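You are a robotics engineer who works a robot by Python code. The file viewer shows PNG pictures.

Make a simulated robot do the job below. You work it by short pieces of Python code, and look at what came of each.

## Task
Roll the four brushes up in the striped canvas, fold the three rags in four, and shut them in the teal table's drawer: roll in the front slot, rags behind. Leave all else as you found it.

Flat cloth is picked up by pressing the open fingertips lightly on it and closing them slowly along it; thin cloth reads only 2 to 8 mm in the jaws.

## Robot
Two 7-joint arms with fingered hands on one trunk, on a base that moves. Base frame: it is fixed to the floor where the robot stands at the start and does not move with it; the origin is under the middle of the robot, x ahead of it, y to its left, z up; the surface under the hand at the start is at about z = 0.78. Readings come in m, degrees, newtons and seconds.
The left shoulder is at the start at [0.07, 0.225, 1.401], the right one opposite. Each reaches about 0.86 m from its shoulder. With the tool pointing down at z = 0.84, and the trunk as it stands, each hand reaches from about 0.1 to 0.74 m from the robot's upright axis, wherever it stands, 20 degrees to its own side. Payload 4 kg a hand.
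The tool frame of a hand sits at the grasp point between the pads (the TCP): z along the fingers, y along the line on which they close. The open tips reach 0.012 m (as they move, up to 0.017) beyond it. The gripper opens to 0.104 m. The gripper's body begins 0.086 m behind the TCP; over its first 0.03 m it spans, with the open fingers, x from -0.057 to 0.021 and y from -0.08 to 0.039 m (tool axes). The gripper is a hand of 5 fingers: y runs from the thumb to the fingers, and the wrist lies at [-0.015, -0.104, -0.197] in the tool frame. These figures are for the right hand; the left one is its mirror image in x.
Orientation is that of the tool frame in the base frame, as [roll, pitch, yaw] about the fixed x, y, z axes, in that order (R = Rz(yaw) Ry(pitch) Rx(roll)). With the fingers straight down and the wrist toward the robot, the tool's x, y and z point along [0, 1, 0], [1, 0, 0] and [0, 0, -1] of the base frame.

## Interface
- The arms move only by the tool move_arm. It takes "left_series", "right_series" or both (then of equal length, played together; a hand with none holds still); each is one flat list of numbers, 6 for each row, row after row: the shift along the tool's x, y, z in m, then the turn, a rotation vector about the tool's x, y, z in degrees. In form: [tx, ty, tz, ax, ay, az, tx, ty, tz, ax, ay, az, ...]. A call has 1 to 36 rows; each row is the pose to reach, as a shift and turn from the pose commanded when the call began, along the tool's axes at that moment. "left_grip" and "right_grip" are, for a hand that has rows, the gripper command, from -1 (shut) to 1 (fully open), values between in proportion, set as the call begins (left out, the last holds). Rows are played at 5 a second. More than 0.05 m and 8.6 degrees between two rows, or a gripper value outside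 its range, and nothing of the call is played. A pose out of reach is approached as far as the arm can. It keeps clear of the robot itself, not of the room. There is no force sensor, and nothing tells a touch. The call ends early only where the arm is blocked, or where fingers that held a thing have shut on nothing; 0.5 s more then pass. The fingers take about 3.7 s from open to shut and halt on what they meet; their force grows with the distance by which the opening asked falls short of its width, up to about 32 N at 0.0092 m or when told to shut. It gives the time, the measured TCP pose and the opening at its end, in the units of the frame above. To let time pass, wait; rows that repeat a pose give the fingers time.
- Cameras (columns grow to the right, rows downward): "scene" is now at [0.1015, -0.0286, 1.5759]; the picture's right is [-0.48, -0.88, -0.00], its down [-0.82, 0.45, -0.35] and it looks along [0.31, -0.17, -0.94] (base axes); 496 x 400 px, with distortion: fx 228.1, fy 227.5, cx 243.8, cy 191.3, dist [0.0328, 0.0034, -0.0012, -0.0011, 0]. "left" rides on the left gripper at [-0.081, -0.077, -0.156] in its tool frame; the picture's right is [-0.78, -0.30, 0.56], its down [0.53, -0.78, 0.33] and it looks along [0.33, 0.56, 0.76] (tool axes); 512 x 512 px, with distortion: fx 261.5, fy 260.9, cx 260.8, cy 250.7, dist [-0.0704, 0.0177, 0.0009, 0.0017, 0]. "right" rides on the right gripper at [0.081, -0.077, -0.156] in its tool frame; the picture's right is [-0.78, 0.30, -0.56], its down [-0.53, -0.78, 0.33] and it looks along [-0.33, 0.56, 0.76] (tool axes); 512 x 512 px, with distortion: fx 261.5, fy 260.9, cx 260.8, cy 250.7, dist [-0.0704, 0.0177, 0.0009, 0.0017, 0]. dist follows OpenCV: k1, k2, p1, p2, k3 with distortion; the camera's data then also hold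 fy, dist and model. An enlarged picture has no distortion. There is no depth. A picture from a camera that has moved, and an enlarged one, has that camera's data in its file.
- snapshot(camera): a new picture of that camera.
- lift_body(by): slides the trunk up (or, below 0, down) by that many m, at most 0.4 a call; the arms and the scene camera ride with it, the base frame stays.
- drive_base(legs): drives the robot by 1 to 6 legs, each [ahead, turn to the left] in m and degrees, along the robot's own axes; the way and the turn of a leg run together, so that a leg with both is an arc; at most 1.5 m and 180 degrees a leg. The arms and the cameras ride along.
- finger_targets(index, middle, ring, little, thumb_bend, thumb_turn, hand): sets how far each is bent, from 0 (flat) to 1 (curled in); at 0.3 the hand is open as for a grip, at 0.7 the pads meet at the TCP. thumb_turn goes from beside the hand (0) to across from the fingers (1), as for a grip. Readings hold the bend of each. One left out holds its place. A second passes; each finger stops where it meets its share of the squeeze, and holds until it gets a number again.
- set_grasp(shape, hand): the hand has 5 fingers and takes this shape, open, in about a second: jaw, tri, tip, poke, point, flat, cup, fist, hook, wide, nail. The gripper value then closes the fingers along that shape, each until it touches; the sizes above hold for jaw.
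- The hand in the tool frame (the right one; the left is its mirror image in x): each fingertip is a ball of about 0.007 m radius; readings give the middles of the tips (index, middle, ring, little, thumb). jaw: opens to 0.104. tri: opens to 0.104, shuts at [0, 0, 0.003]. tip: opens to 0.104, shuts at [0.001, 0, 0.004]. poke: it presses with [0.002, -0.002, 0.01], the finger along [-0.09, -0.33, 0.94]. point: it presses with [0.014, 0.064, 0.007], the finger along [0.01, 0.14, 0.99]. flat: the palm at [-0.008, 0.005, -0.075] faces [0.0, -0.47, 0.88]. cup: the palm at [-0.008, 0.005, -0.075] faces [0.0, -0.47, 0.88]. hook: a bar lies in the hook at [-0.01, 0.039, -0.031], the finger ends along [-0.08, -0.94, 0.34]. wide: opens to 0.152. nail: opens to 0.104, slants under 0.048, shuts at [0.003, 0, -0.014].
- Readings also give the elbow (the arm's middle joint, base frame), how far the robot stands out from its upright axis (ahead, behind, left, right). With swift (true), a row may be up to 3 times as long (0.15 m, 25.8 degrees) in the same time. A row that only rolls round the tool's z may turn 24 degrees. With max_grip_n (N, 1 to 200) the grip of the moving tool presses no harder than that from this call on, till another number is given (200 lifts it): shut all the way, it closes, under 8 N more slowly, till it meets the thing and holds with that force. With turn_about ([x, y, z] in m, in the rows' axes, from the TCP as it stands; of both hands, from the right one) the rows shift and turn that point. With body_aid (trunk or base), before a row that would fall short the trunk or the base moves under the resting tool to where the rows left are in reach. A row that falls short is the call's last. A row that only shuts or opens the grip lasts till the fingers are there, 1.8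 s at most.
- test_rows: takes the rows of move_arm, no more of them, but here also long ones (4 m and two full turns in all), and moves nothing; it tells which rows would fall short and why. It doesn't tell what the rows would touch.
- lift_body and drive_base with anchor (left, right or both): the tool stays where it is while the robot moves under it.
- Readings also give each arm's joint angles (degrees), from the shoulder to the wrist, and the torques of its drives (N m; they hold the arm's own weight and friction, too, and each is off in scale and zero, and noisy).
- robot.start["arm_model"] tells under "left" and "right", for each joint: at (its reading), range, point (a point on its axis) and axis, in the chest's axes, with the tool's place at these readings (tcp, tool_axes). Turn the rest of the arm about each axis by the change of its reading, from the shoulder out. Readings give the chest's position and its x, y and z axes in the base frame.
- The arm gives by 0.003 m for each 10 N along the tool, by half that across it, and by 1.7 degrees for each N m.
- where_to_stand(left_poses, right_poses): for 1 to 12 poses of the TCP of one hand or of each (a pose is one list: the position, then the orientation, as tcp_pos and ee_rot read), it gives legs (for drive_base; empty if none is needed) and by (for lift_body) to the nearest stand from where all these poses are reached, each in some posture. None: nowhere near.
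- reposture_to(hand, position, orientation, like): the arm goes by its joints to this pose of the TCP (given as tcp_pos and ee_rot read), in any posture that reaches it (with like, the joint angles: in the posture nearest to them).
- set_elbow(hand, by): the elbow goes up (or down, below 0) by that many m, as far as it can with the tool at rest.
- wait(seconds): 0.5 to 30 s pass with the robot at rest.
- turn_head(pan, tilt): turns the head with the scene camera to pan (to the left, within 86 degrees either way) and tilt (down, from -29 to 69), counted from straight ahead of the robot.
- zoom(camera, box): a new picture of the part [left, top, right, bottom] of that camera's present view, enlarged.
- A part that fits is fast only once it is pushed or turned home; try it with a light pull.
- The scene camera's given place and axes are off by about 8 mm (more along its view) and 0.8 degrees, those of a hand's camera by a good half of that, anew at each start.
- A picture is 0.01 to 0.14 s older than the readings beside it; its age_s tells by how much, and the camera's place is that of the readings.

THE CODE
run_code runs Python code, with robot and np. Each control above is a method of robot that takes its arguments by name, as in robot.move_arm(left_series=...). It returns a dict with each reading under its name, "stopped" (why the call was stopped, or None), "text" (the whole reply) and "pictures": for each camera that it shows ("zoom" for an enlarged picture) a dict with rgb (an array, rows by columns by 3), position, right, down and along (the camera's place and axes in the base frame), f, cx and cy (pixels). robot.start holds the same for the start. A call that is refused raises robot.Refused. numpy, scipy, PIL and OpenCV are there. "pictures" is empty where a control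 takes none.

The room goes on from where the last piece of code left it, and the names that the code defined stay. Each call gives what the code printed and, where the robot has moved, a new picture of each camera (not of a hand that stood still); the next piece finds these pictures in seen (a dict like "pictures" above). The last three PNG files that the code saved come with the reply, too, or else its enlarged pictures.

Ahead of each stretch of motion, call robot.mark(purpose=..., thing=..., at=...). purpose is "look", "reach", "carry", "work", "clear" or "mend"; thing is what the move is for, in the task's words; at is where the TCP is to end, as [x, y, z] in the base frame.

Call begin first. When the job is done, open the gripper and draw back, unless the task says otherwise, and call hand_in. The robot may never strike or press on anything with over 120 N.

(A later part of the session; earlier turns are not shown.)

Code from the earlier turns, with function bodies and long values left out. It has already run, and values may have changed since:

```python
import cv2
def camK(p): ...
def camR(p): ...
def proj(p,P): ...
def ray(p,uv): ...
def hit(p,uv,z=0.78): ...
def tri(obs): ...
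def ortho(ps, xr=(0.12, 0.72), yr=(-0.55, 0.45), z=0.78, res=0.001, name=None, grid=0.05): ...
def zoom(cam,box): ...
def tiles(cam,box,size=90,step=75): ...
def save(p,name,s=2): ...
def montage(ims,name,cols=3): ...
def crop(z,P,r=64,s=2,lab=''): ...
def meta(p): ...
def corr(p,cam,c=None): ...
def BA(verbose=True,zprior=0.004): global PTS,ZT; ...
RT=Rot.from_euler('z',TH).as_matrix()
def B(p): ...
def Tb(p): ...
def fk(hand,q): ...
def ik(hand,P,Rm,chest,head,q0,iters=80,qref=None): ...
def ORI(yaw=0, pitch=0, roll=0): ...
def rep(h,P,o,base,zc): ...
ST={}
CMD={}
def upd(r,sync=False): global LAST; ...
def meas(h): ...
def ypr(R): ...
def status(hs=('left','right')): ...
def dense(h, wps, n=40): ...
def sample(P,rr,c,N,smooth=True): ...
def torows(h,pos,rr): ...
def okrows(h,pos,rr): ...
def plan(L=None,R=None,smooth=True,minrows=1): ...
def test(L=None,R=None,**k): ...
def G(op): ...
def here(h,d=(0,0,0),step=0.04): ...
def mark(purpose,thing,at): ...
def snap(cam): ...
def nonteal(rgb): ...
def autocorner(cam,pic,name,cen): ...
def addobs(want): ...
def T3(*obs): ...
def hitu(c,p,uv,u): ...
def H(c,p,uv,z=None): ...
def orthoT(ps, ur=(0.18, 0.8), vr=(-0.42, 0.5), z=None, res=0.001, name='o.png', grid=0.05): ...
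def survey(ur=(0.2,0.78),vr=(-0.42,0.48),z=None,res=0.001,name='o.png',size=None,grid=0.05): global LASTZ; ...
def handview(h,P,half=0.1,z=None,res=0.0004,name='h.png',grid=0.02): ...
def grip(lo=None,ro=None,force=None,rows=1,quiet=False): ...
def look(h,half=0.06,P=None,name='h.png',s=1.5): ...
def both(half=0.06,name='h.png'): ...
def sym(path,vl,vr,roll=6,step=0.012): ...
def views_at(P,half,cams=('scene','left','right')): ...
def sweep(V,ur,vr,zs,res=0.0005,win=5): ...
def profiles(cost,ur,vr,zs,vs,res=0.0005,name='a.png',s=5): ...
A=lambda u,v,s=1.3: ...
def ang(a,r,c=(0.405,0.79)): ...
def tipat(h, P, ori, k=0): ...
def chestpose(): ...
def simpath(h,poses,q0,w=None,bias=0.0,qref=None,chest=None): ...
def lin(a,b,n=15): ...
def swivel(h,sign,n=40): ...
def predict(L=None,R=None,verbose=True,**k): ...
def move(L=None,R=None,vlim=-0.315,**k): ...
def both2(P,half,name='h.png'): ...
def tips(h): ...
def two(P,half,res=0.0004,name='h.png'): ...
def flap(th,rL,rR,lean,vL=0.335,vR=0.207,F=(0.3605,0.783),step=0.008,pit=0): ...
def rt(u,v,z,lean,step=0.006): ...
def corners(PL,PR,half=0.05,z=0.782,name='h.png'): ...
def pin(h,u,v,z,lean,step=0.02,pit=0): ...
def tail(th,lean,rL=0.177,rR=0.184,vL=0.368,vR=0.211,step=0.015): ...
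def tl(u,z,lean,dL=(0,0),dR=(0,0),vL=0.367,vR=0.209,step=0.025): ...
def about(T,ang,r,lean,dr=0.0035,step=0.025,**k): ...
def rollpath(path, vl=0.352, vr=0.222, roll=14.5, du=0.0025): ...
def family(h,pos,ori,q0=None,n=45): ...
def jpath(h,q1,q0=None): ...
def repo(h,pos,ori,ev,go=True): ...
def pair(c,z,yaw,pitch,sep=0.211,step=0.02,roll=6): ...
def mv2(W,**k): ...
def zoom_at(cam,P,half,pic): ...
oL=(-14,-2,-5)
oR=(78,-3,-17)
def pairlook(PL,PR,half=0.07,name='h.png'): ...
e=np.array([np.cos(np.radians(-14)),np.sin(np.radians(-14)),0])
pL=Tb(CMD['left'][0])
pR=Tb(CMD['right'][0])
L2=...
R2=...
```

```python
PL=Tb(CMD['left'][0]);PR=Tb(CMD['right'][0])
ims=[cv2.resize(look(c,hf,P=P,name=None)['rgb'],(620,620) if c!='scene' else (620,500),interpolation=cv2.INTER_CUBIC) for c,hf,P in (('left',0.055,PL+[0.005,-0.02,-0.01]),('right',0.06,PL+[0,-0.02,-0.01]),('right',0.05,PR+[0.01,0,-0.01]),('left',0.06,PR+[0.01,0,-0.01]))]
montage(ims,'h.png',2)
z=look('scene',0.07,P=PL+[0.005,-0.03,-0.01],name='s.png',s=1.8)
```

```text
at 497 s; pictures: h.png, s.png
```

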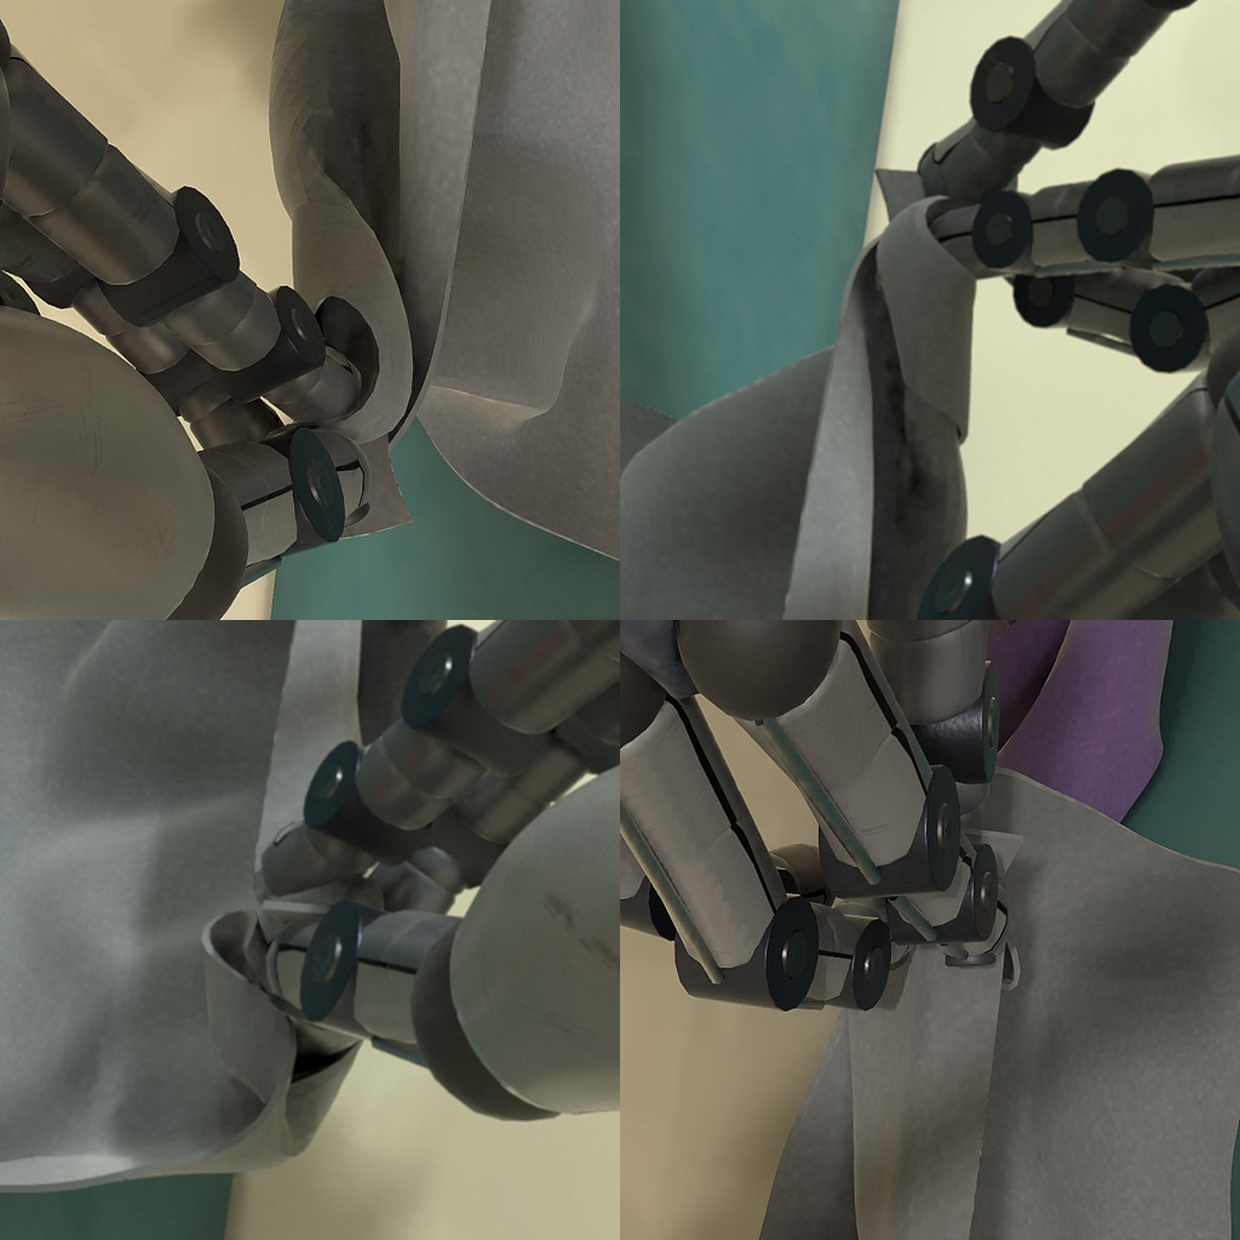

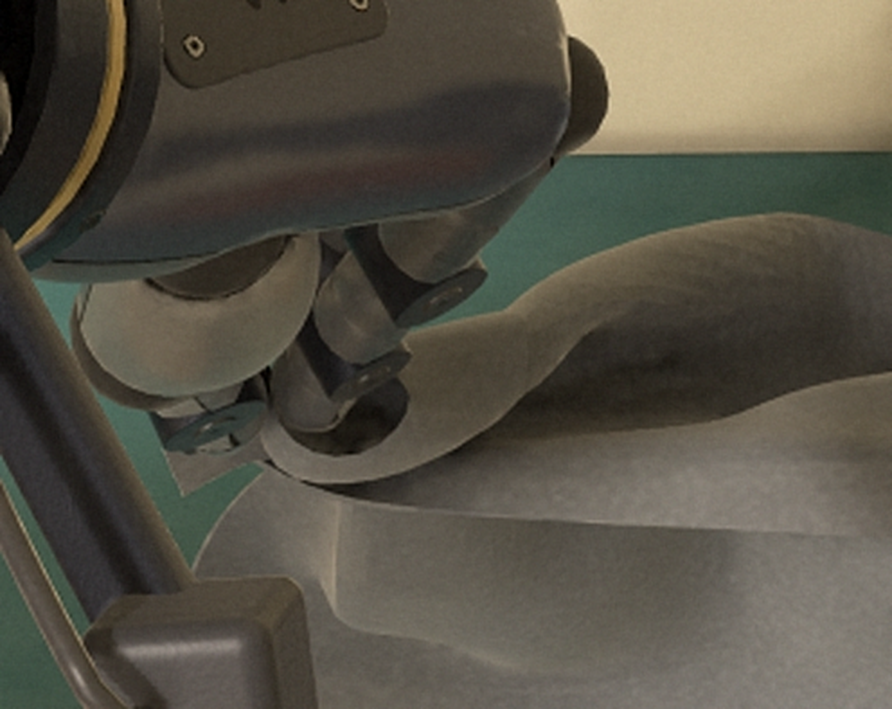

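```python
L3=[([0.585,0.121,0.985],(-72,-5,18),0.025),([0.585,0.124,1.035],(-80,-5,20),0.02)]
R3=[([0.575,-0.018,0.985],(80,-5,-27),0.025),([0.582,-0.018,1.035],(82,-5,-28),0.02)]
move(L=L3,R=R3)
both2((0.59,0.05,0.93),0.17)
z=look('scene',0.16,P=(0.585,0.05,0.95),name='s.png',s=1.8)
```

```text
left tcp [0.5851 0.1238 1.0339] ypr [-79.7  -5.1  19.9] err mm [ 0.1 -0.2 -1.1] open 0.0 q [ 72.  29. -80.  93.  69. -46. -21.] elb [0.35 0.5  1.21]
right tcp [ 0.582  -0.0183  1.0352] ypr [ 81.8  -4.8 -28.2] err mm [ 0.  -0.3  0.2] open 0.0 q [ 32.  27. -19. 103.  59. -76. -60.] elb [ 0.24 -0.24  1.06]
t 499.0 stopped None chest [-0.003   0.1342  1.3017]
at 501 s; pictures: scene, right, left, h.png, s.png
```

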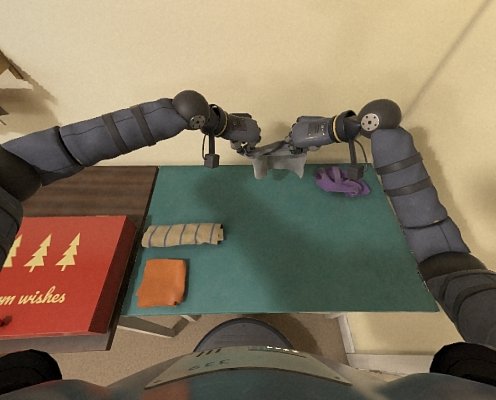

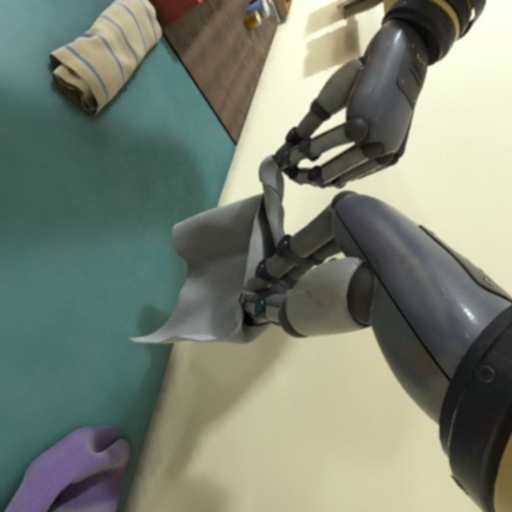

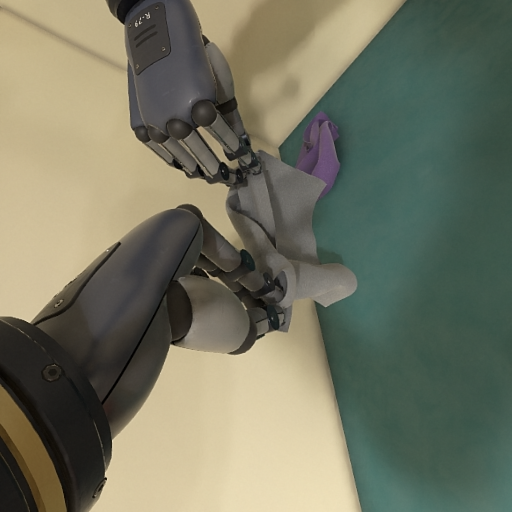

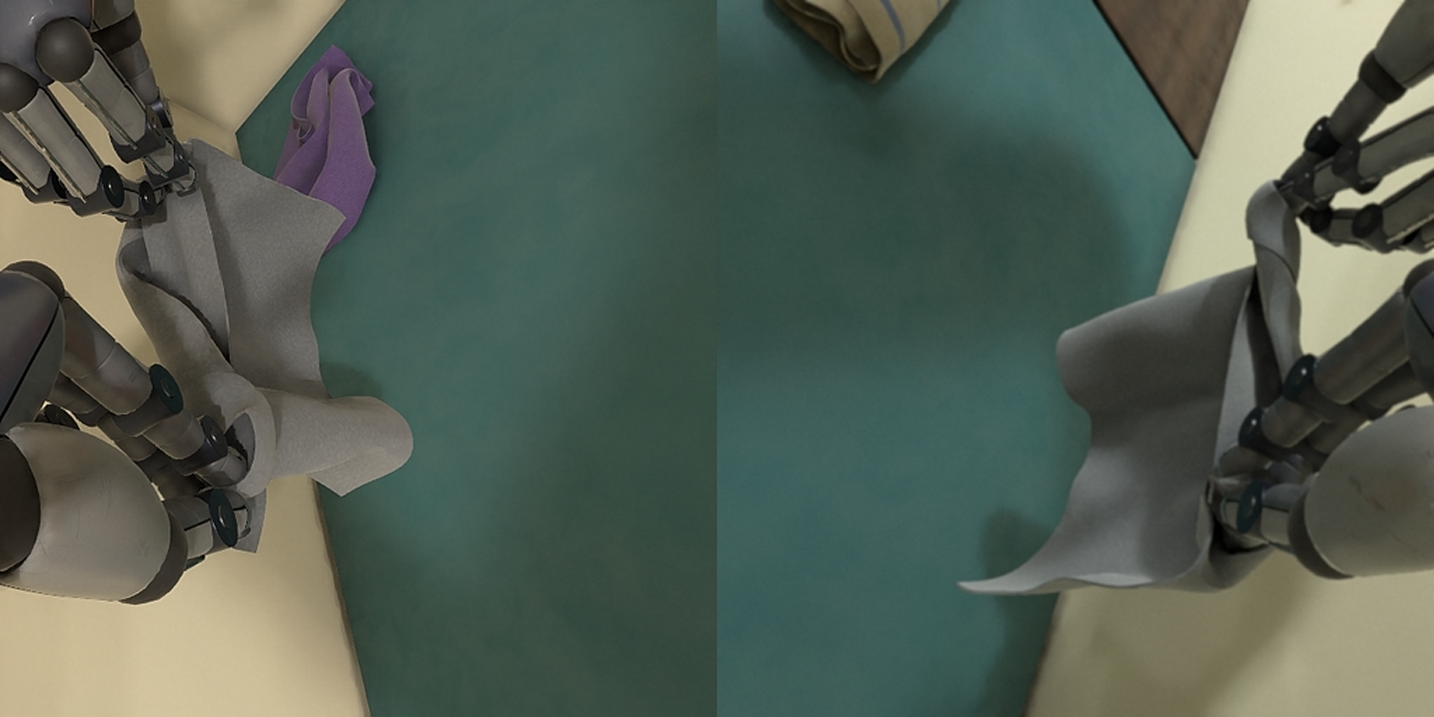

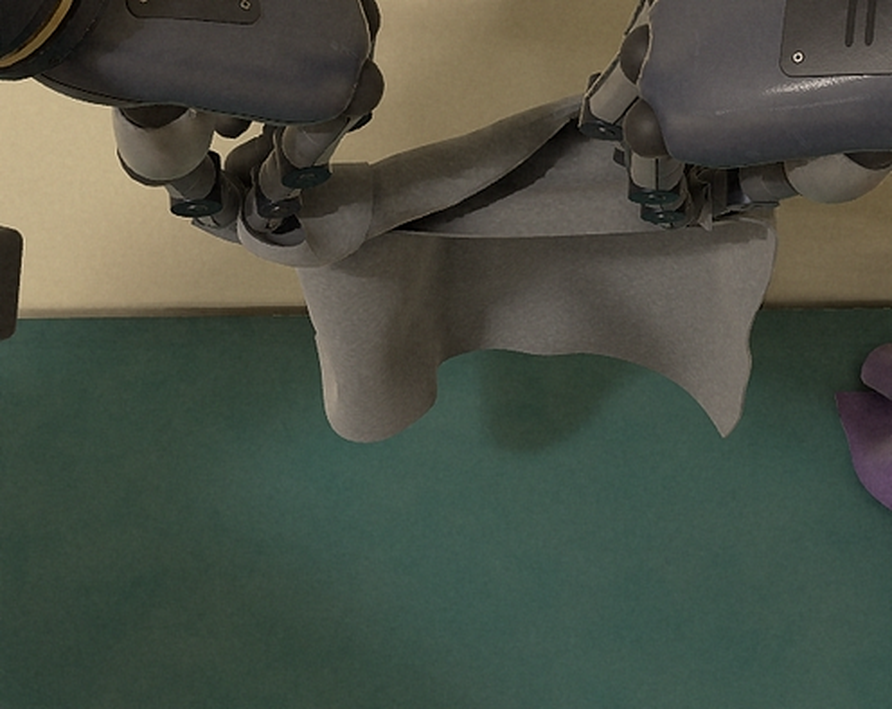

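```python
def both_at(u,z,vl,vr,oL,oR,step=0.025): return ([u,vl,z],oL,step),([u,vr,z],oR,step)
W=[both_at(0.555,1.012,0.124,-0.020,(-66,-5,16),(82,-5,-26)),both_at(0.505,0.975,0.124,-0.022,(-50,-4,10),(80,-5,-22)),both_at(0.45,0.928,0.124,-0.024,(-36,-3,4),(78,-4,-18)),both_at(0.395,0.875,0.124,-0.024,(-28,-2,0),(76,-3,-14))]
predict([w[0] for w in W],[w[1] for w in W],True)
mv2(W)
both2((0.47,0.05,0.82),0.17)
z=look('scene',0.18,P=(0.47,0.05,0.82),name='s.png',s=1.8)
```

```text
left end q [ 39.  28. -83. 116.   9. -72.  61.] elbow end [0.26 0.5  1.07] v range [0.497 0.503] zmin 1.07 wrist v min 0.189 wrist zmin 1.069
right end q [ -5.  33. -17. 119.  52. -65. -55.] elbow end [ 0.06 -0.27  1.02] v range [-0.266 -0.238] zmin 1.021 wrist v min -0.13 wrist zmin 1.064
left tcp [0.3941 0.1238 0.8744] ypr [-28.   -1.7   0. ] err mm [-0.9 -0.2 -0.6] open 0.0 q [ 38.  28. -82. 116.   9. -72.  60.] elb [0.26 0.5  1.07]
right tcp [ 0.3954 -0.024   0.8746] ypr [ 76.1  -3.2 -14. ] err mm [ 0.4 -0.  -0.4] open 0.0 q [ -5.  33. -16. 118.  52. -65. -55.] elb [ 0.06 -0.26  1.02]
t 503.4 stopped None chest [-0.0028  0.1343  1.3027]
at 504 s; pictures: scene, right, left, h.png, s.png
```

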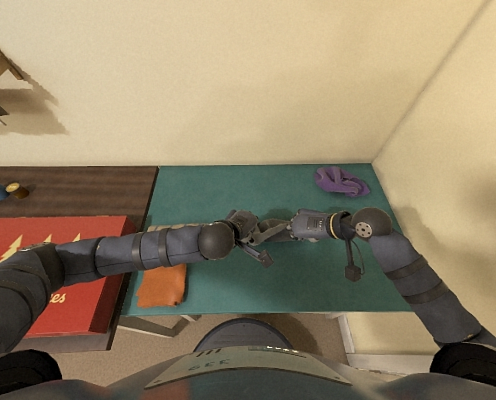

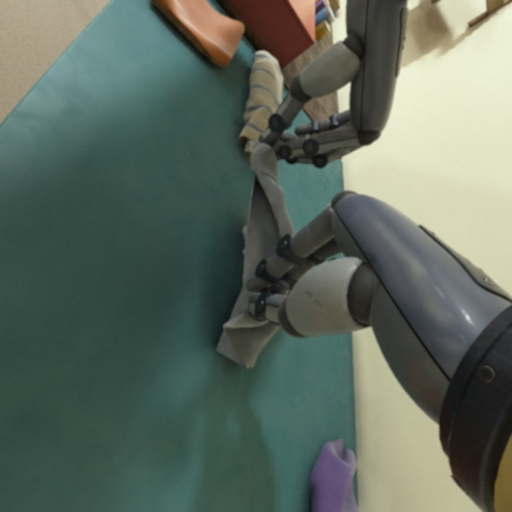

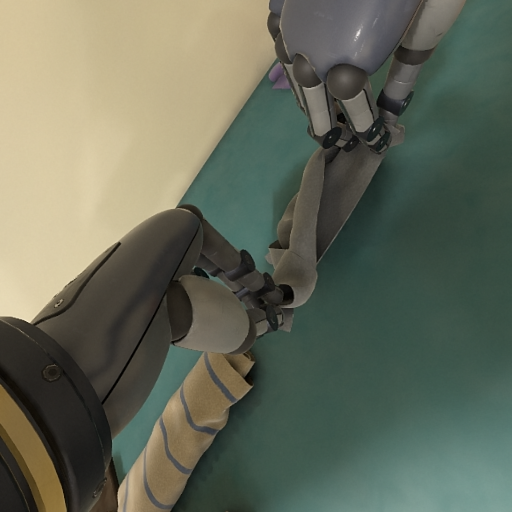

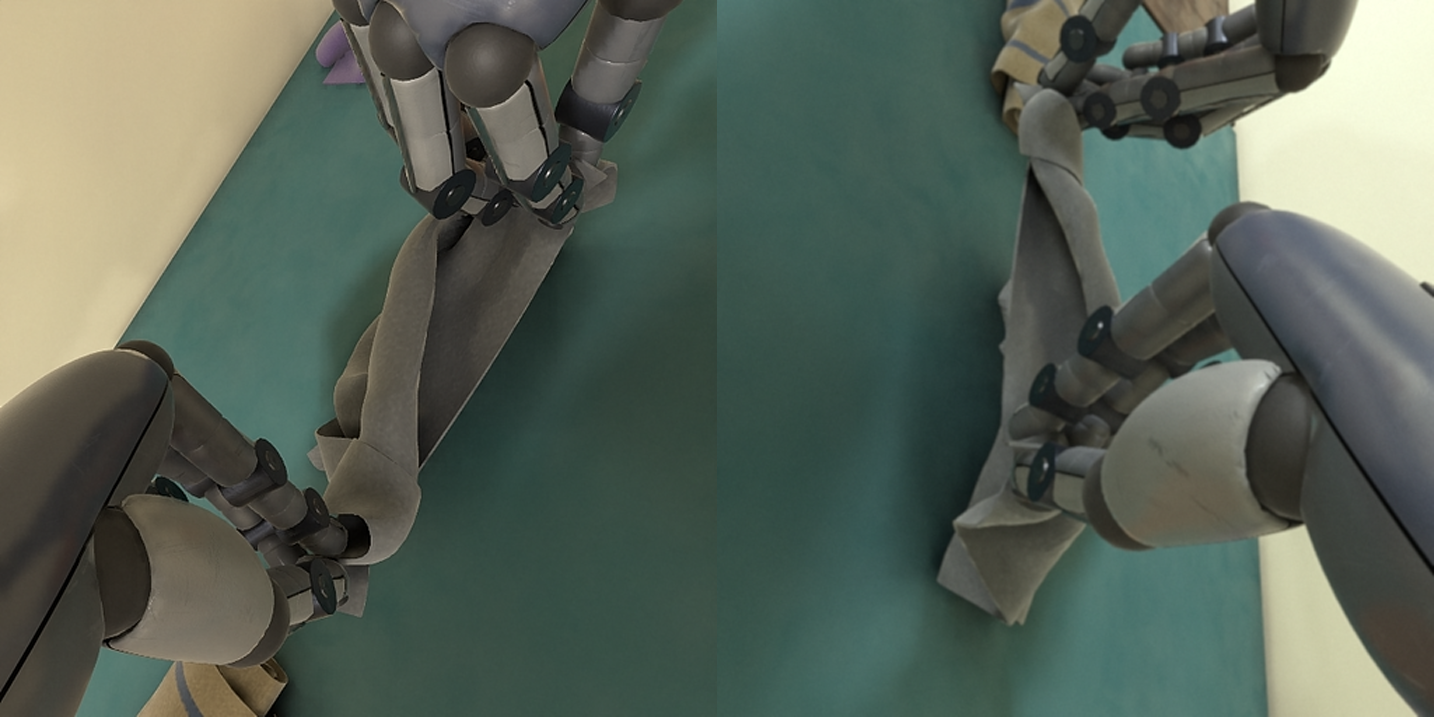

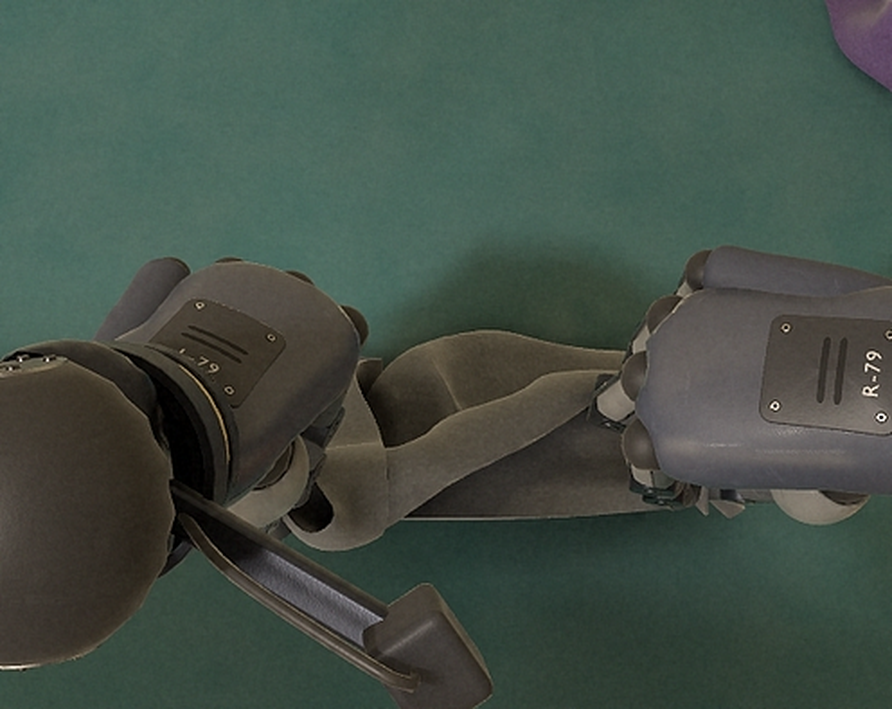

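```python
PL=Tb(CMD['left'][0]);PR=Tb(CMD['right'][0])
ims=[cv2.resize(look(c,hf,P=P,name=None)['rgb'],(700,700),interpolation=cv2.INTER_CUBIC) for c,hf,P in (('right',0.04,PR+[0.02,0,0]),('left',0.05,PR+[0.02,0.01,-0.005]))]
montage(ims,'h.png',2)
z=look('scene',0.06,P=PR+[0.015,0.02,-0.01],name='s.png',s=1.6)
print(np.array(ST['right_fingertips'])*1000, {k:v for k,v in ST.items() if 'finger' in k or 'bend' in k})
```

```text
[[  6.    3.5   3. ]
 [-11.2   4.8   4.5]
 [-27.3   0.8  -0.4]
 [-42.8   1.9 -12.3]
 [ -1.2  -8.7   3.9]] {'left_bend': [0.69, 0.71, 0.72, 0.72, 0.7, 1.0], 'left_fingertips': [[-0.0049, 0.0024, 0.0038], [0.0101, 0.0009, 0.0031], [0.0265, -0.0006, 0.0], [0.0429, 0.0015, -0.0124], [0.0009, -0.0105, 0.0042]], 'right_bend': [0.7, 0.7, 0.72, 0.72, 0.7, 1.0], 'right_fingertips': [[0.006, 0.0035, 0.003], [-0.0112, 0.0048, 0.0045], [-0.0273, 0.0008, -0.0004], [-0.0428, 0.0019, -0.0123], [-0.0012, -0.0087, 0.0039]]}
at 504 s; pictures: h.png, s.png
```

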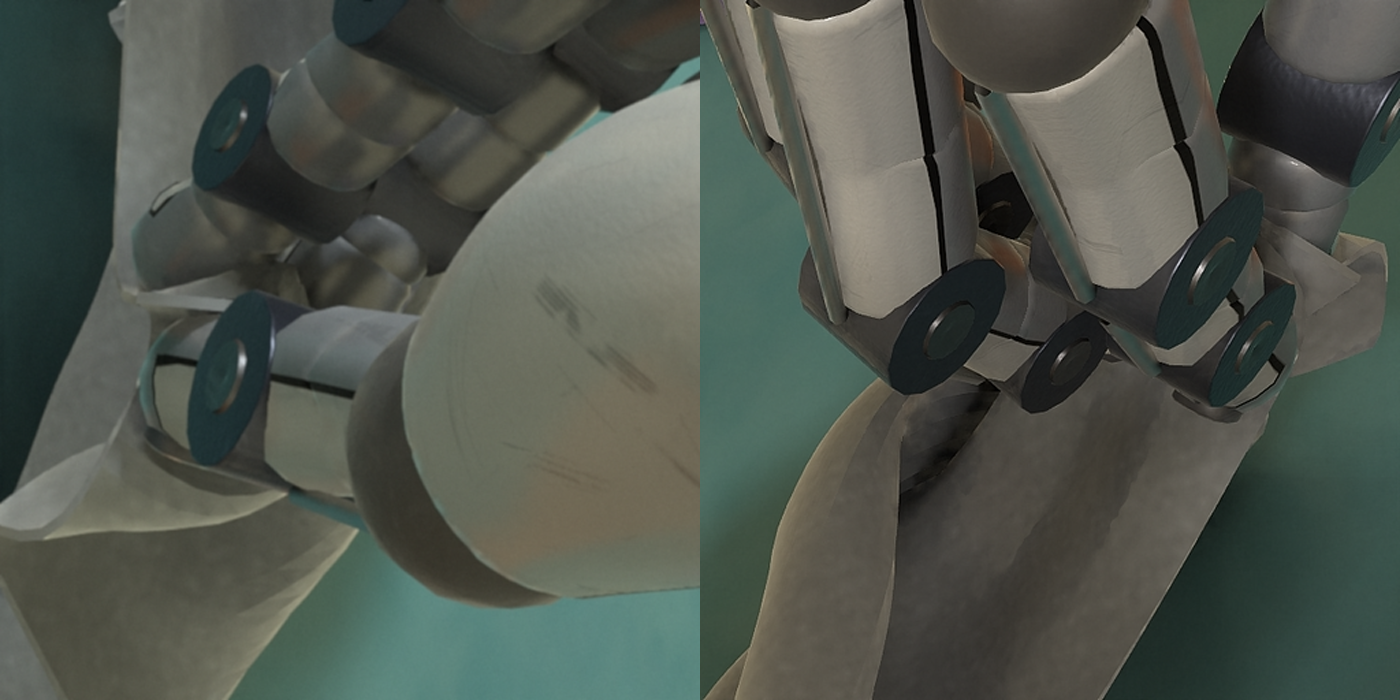

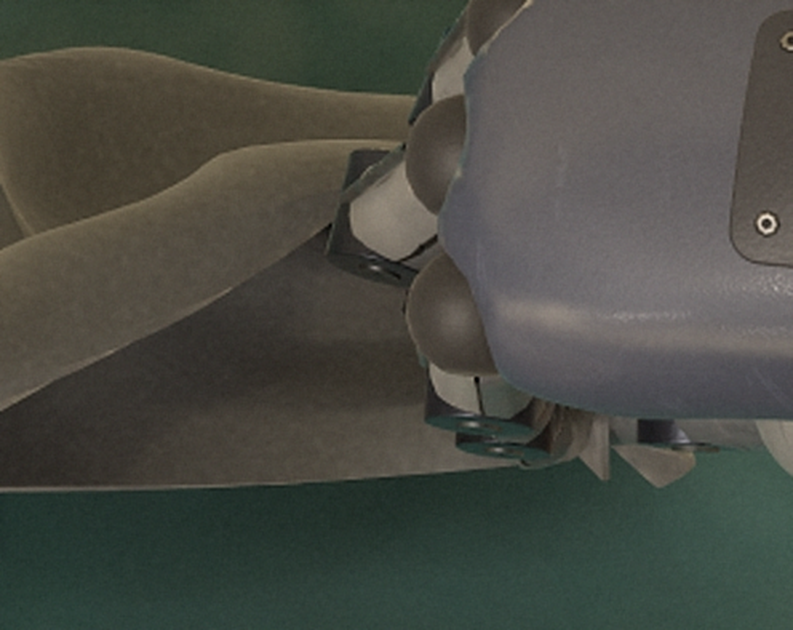

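```python
mark('mend','grey rag',PR)
r=upd(robot.finger_targets(ring=0.4,little=0.4,hand='right'))
print(ST['right_bend'],np.array(ST['right_fingertips'])*1000)
both2((0.42,0.05,0.84),0.13)
z=look('scene',0.16,P=(0.42,0.05,0.84),name='s.png',s=1.8)
```

```text
[0.7, 0.7, 0.65, 0.57, 0.7, 1.0] [[  6.    3.5   3. ]
 [-11.2   4.8   4.5]
 [-26.   12.9   0.8]
 [-47.   21.6  -9. ]
 [ -1.2  -8.7   3.9]]
at 505 s; pictures: scene, h.png, s.png
```

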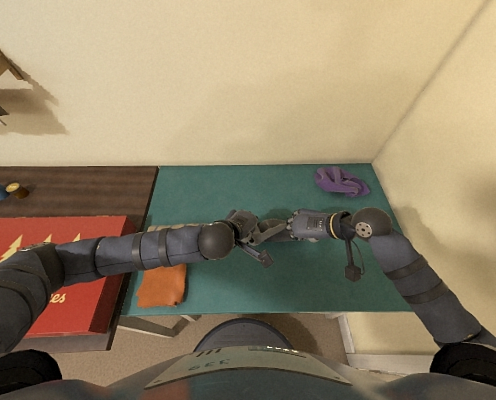

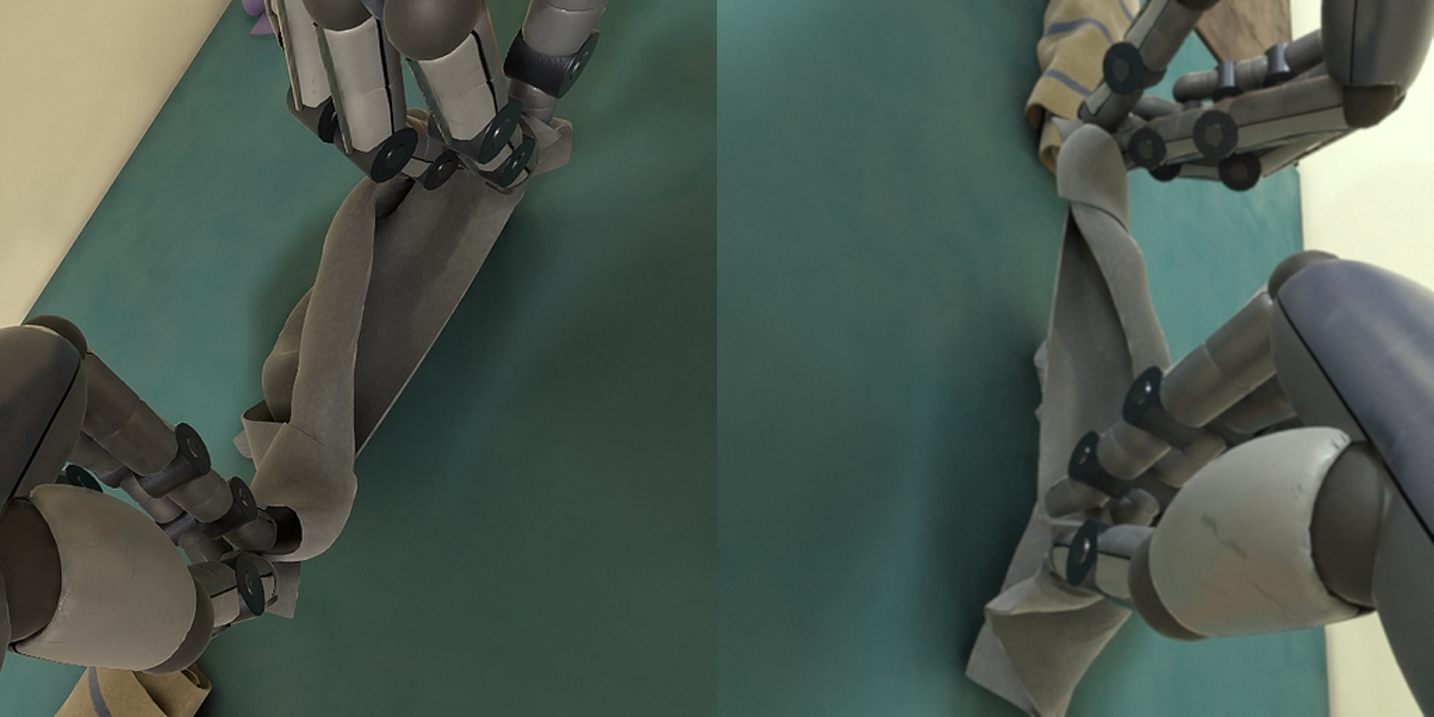

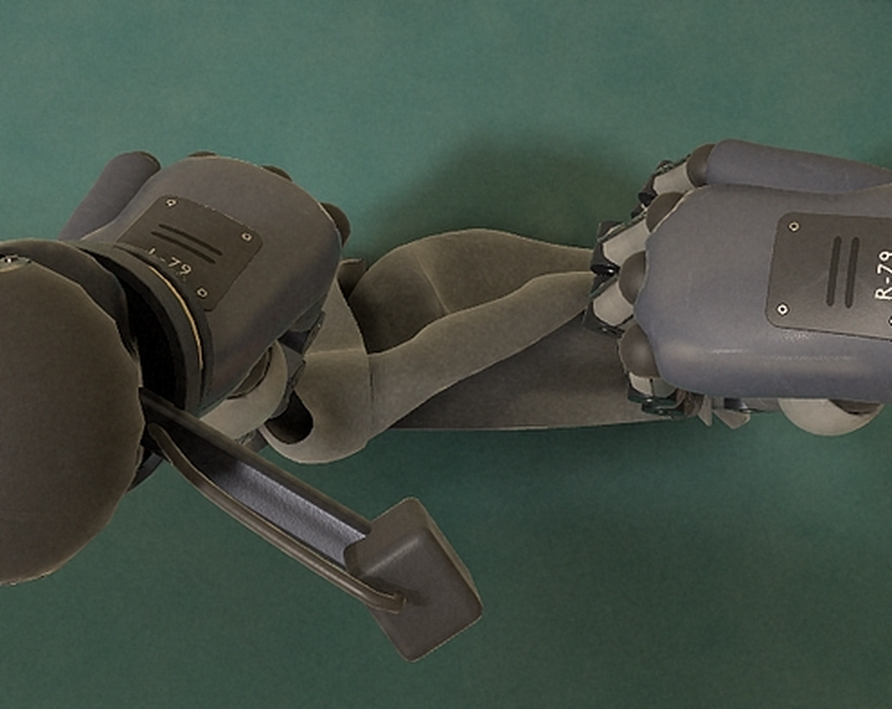

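```python
Lp=[([0.392,0.128,0.876],(-28,-2,0),0.001),([0.385,0.16,0.89],(-34,-8,0),0.015),([0.37,0.20,0.91],(-45,-20,0),0.02)]
test(Lp,[([0.42,-0.03,0.95],(78,-4,-18),0.03),([0.45,-0.03,1.06],(80,-5,-28),0.03)])
predict(Lp,[([0.42,-0.03,0.95],(78,-4,-18),0.03),([0.45,-0.03,1.06],(80,-5,-28),0.03)],True)
```

```text
rows 11 every row is in reach
left fingertips at the last pose, as now bent (base frame): [[0.396, 0.129, 0.907], [0.407, 0.139, 0.906], [0.42, 0.151, 0.909], [0.432, 0.162, 0.921], [0.394, 0.142, 0.902]]
right fingertips at the last pose, as now bent (base frame): [[0.437, -0.1, 1.054], [0.452, -0.105, 1.061], [0.465, -0.102, 1.072], [0.481, -0.099, 1.092], [0.439, -0.115, 1.057]]
left end q [ 32.  55. -83. 129.  -8. -37.  59.] elbow end [0.18 0.62 1.13] v range [0.496 0.618] zmin 1.068 wrist v min 0.189 wrist zmin 1.06
right end q [ 14.  37. -11. 132.  59. -79. -46.] elbow end [ 0.15 -0.28  1.05] v range [-0.285 -0.265] zmin 1.022 wrist v min -0.136 wrist zmin 1.072
at 505 s; pictures: scene
```

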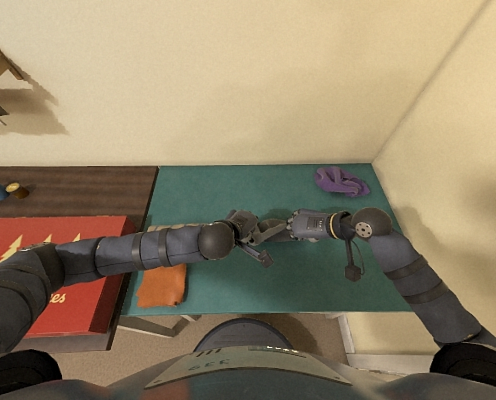

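```python
mark('mend','grey rag',(0.47,-0.03,1.06))
Rp=[(PR+[0,0,0.002],(76,-3,-14),0.0005),([0.425,-0.03,0.95],(78,-4,-18),0.025),([0.47,-0.03,1.06],(80,-5,-28),0.03)]
move(L=Lp,R=Rp,lo=0.035)
both2((0.48,0.0,0.92),0.17)
z=look('scene',0.16,P=(0.48,0.0,0.92),name='s.png',s=1.8)
```

```text
left tcp [0.3685 0.1995 0.909 ] ypr [-44.9 -19.7  -0. ] err mm [-1.5 -0.5 -1. ] open 0.0353 q [ 32.  55. -82. 129.  -7. -37.  58.] elb [0.18 0.62 1.13]
right tcp [ 0.4702 -0.0301  1.0602] ypr [ 80.3  -5.  -27.9] err mm [ 0.2 -0.1  0.2] open 0.0 q [ 18.  35. -12. 128.  60. -80. -48.] elb [ 0.17 -0.28  1.05]
t 509.4 stopped None chest [-0.003   0.1342  1.3019]
at 514 s; pictures: scene, right, left, h.png, s.png
```

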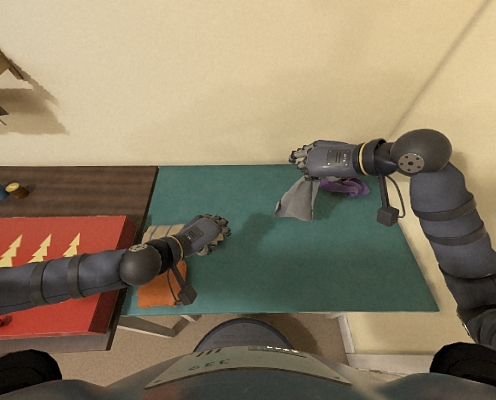

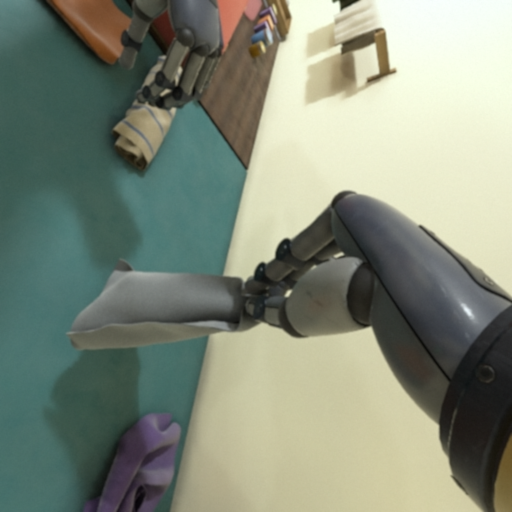

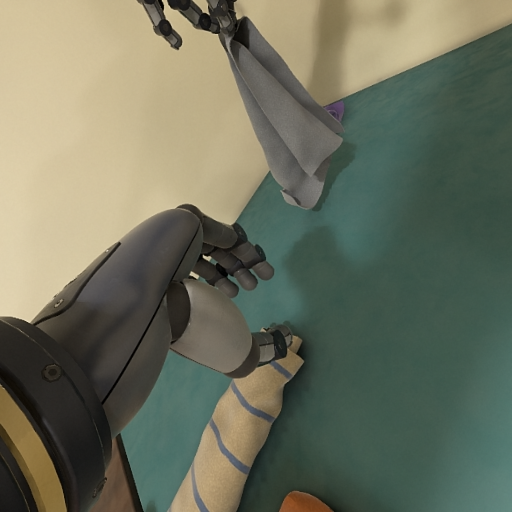

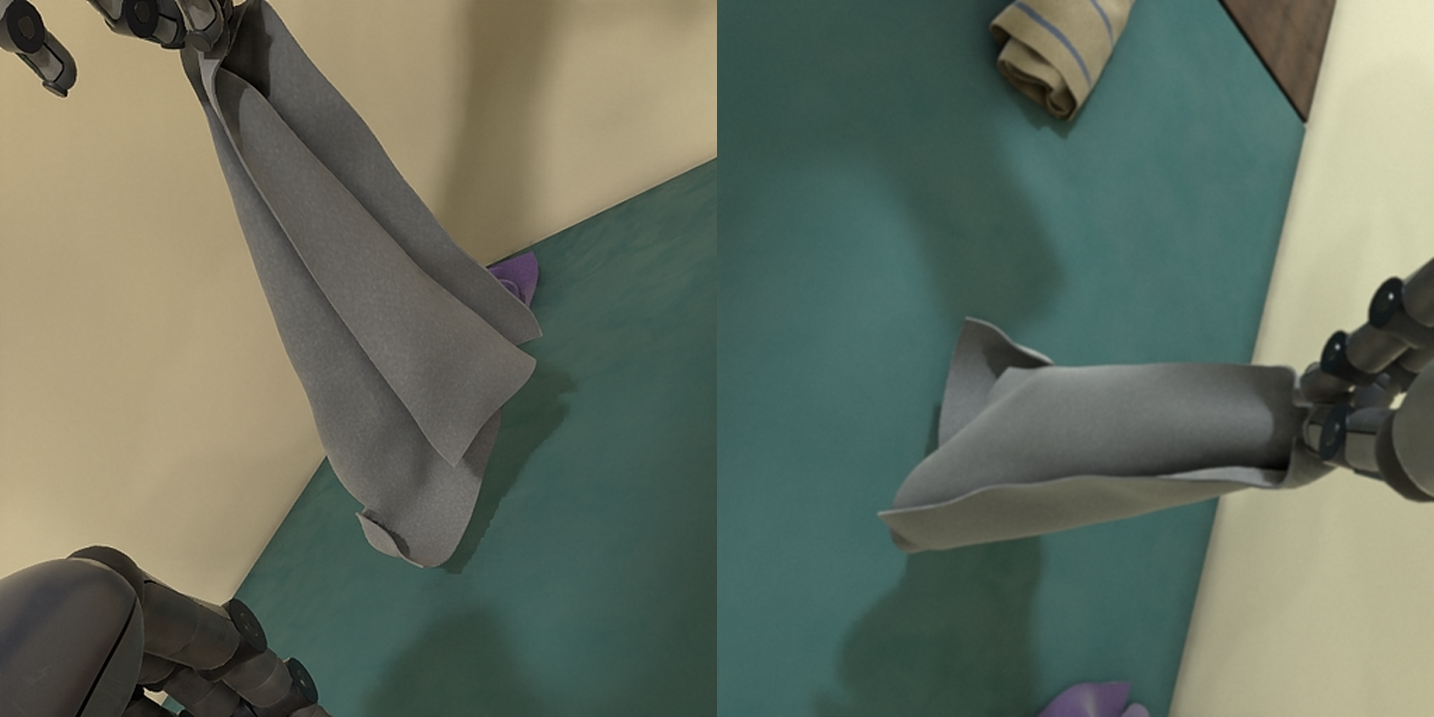

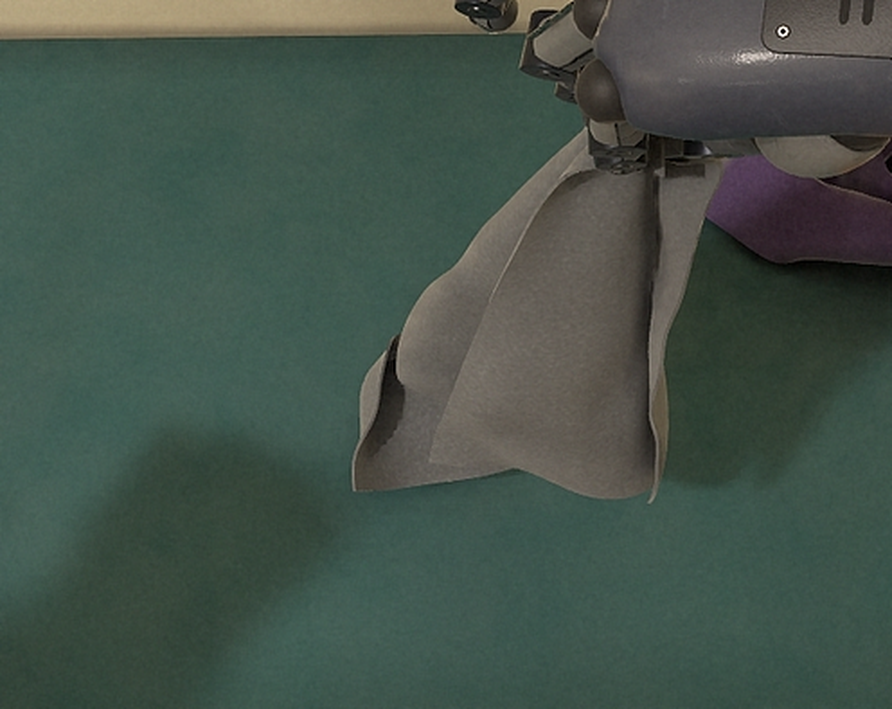

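```python
P=(0.46,0.0,0.87)
zl=look('left',0.09,P=P,name=None);zr=look('right',0.09,P=P,name=None);zs=look('scene',0.09,P=P,name=None)
montage([cv2.resize(zl['rgb'],None,fx=1.4,fy=1.4),cv2.resize(zr['rgb'],None,fx=1.4,fy=1.4)],'h.png',2);save(zs,'s.png',1.6)
```

```text
at 516 s; pictures: h.png, s.png
```

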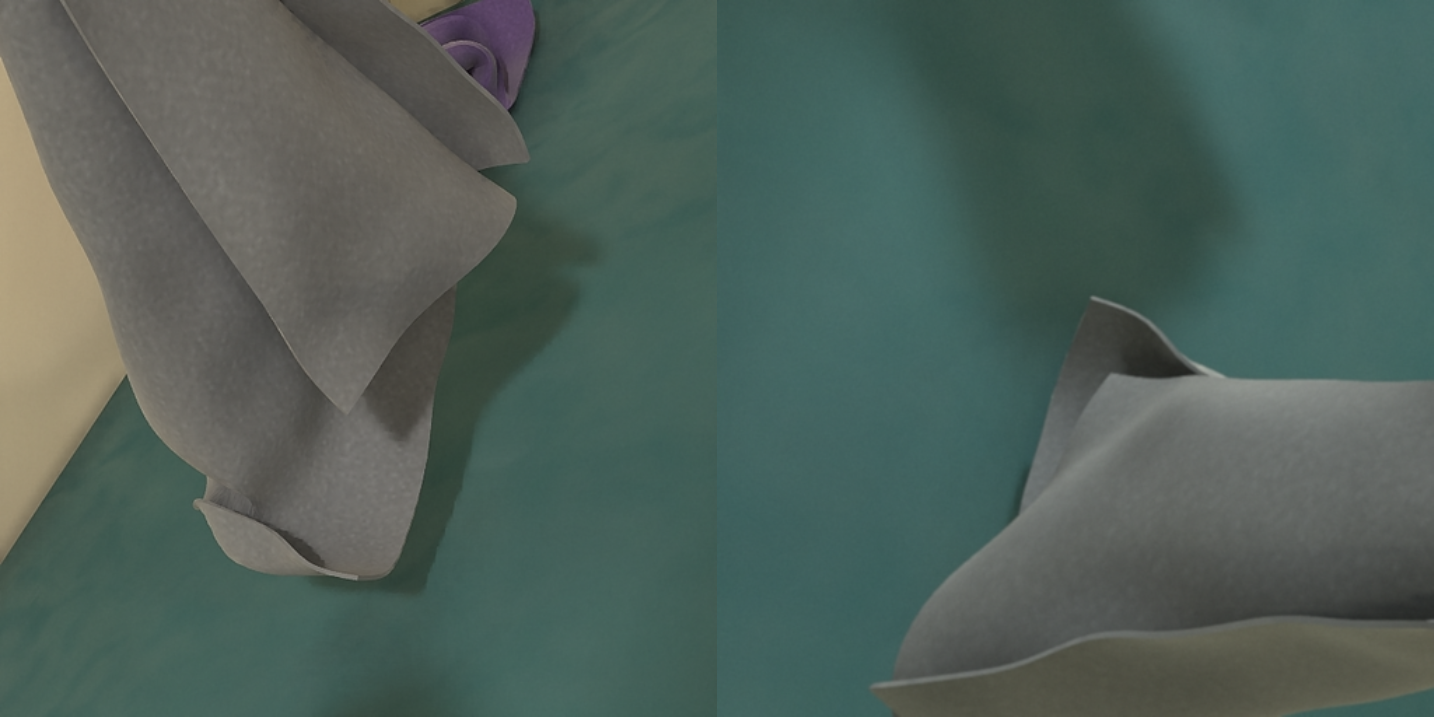

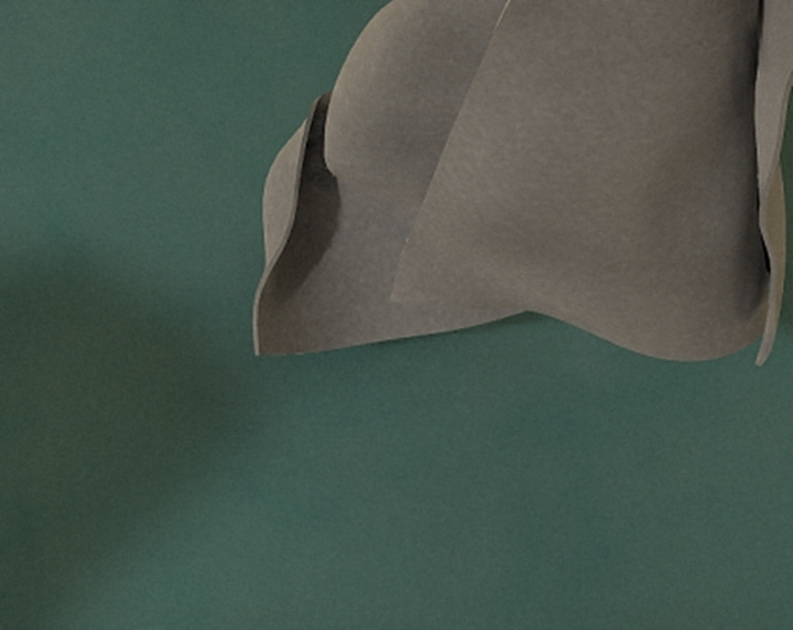

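```python
def t3(l=None,r=None,s=None,sl=1.4,ss=1.6,off=717):
    o=[]
    if l is not None:o.append(('left',zl,np.array(l)/sl))
    if r is not None:o.append(('right',zr,(np.array(r)-[off,0])/sl))
    if s is not None:o.append(('scene',zs,np.array(s)/ss))
    return T3(*o)
print('A',t3((346,413),(1112,374),(391,302)))
print('B',t3((358,578),(1091,297),(257,354)))
print('C',t3((529,161),(871,686),(760,365)))
def curve3(c1,p1,pts1,c2,p2,pts2):
    # match two polylines by ray distance
    from scipy.interpolate import interp1d
    def dens(p,n=200):
        p=np.array(p,float);d=np.r_[0,np.cumsum(np.linalg.norm(np.diff(p,axis=0),axis=1))];return interp1d(d/d[-1],p,axis=0)(np.linspace(0,1,n))
    Q=dens(pts2,150);out=[]
    for a in pts1:
        best=min(((sum(T3((c1,p1,a),(c2,p2,q))[1]),i) for i,q in enumerate(Q)))
        out.append((T3((c1,p1,a),(c2,p2,Q[best[1]]))[0].round(4),best[0]))
    return out
for o in curve3('scene',zs,np.array([(391,302),(408,240),(450,140),(508,0)])/1.6,'left',zl,np.array([(346,413),(305,370),(262,303),(180,185),(62,0)])/1.4):print('AD',o)
for o in curve3('scene',zs,np.array([(460,307),(535,312),(620,345),(700,362),(750,347)])/1.6,'left',zl,np.array([(346,413),(380,365),(415,320),(460,280),(505,238),(516,205)])/1.4):print('AB',o)
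```

```text
A (array([0.4705, 0.0013, 0.8599]), [0.0008, 0.0012, 0.0006])
B (array([0.4737, 0.0281, 0.828 ]), [0.0012, 0.0011, 0.0006])
C (array([ 0.4498, -0.078 ,  0.8653]), [0.001, 0.0012, 0.0007])
AD (array([0.4707, 0.0006, 0.8588]), 0.0002)
AD (array([ 0.474 , -0.0003,  0.8815]), 0.0)
AD (array([ 0.4759, -0.0034,  0.9209]), 0.0)
AD (array([ 0.475 , -0.0061,  0.9751]), 0.0)
AB (array([ 0.4696, -0.0152,  0.8582]), 0.0)
AB (array([ 0.4689, -0.0327,  0.8565]), 0.0)
AB (array([ 0.4609, -0.0513,  0.855 ]), 0.0)
AB (array([ 0.4571, -0.0693,  0.8536]), 0.0)
AB (array([ 0.462 , -0.0822,  0.8512]), 0.0)
at 516 s; pictures: none, as the robot has not moved
```

```python
oA=(8,0,-66)
Rm=ORI(*oA);zdir=RT.T@Rm[:,2];print(zdir)
PA=np.array([0.469,-0.013,0.873])
Lp=[([0.425,0.12,0.915],(-15,-8,-38),0.03),(PA-zdir*0.055,oA,0.025),(PA-zdir*0.032,oA,0.012)]
test(Lp+[(PA,oA,0.02)],None);predict(Lp+[(PA,oA,0.02)],None,True)
```

```text
[ 0.1271 -0.9047 -0.4067]
rows 15 every row is in reach
left fingertips at the last pose, as now bent (base frame): [[0.485, -0.098, 0.876], [0.485, -0.091, 0.861], [0.485, -0.081, 0.848], [0.488, -0.064, 0.838], [0.434, -0.094, 0.871]]
left end q [  9.   7. -50.  86.  -9. -16.  97.] elbow end [0.13 0.39 0.98] v range [0.386 0.615] zmin 0.979 wrist v min 0.157 wrist zmin 0.94
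at 516 s; pictures: scene
```

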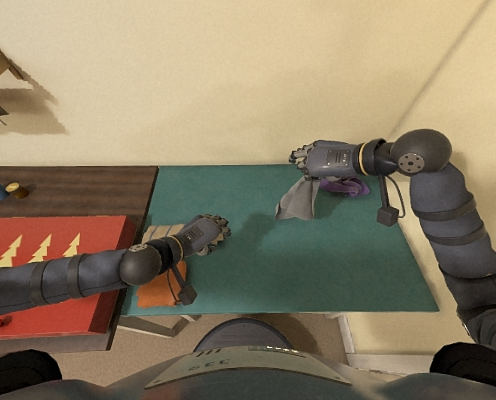

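```python
mark('reach','grey rag corner',PA)
move(L=Lp,lo=0.02)
print(tips('left').round(4))
P=(0.47,0.005,0.87)
zl=look('left',0.06,P=P,name=None);zr=look('right',0.07,P=P,name=None);zs=look('scene',0.07,P=P,name=None)
montage([cv2.resize(zl['rgb'],None,fx=1.4,fy=1.4),cv2.resize(zr['rgb'],None,fx=1.4,fy=1.4)],'h.png',2);save(zs,'s.png',1.6)
```

```text
left tcp [0.4646 0.0161 0.8852] ypr [  8.1   0.  -66.1] err mm [-0.3  0.2 -0.8] open 0.0205 q [  8.  12. -50.  92.  -6. -18.  96.] elb [0.13 0.42 0.98]
t 518.9 stopped None chest [-0.0032  0.1343  1.3011]
[[0.4827 0.0127 0.8897]
 [0.4817 0.0192 0.8739]
 [0.4801 0.0295 0.8597]
 [0.4799 0.0461 0.8518]
 [0.4476 0.0108 0.8842]]
at 519 s; pictures: scene, left, h.png, s.png
```

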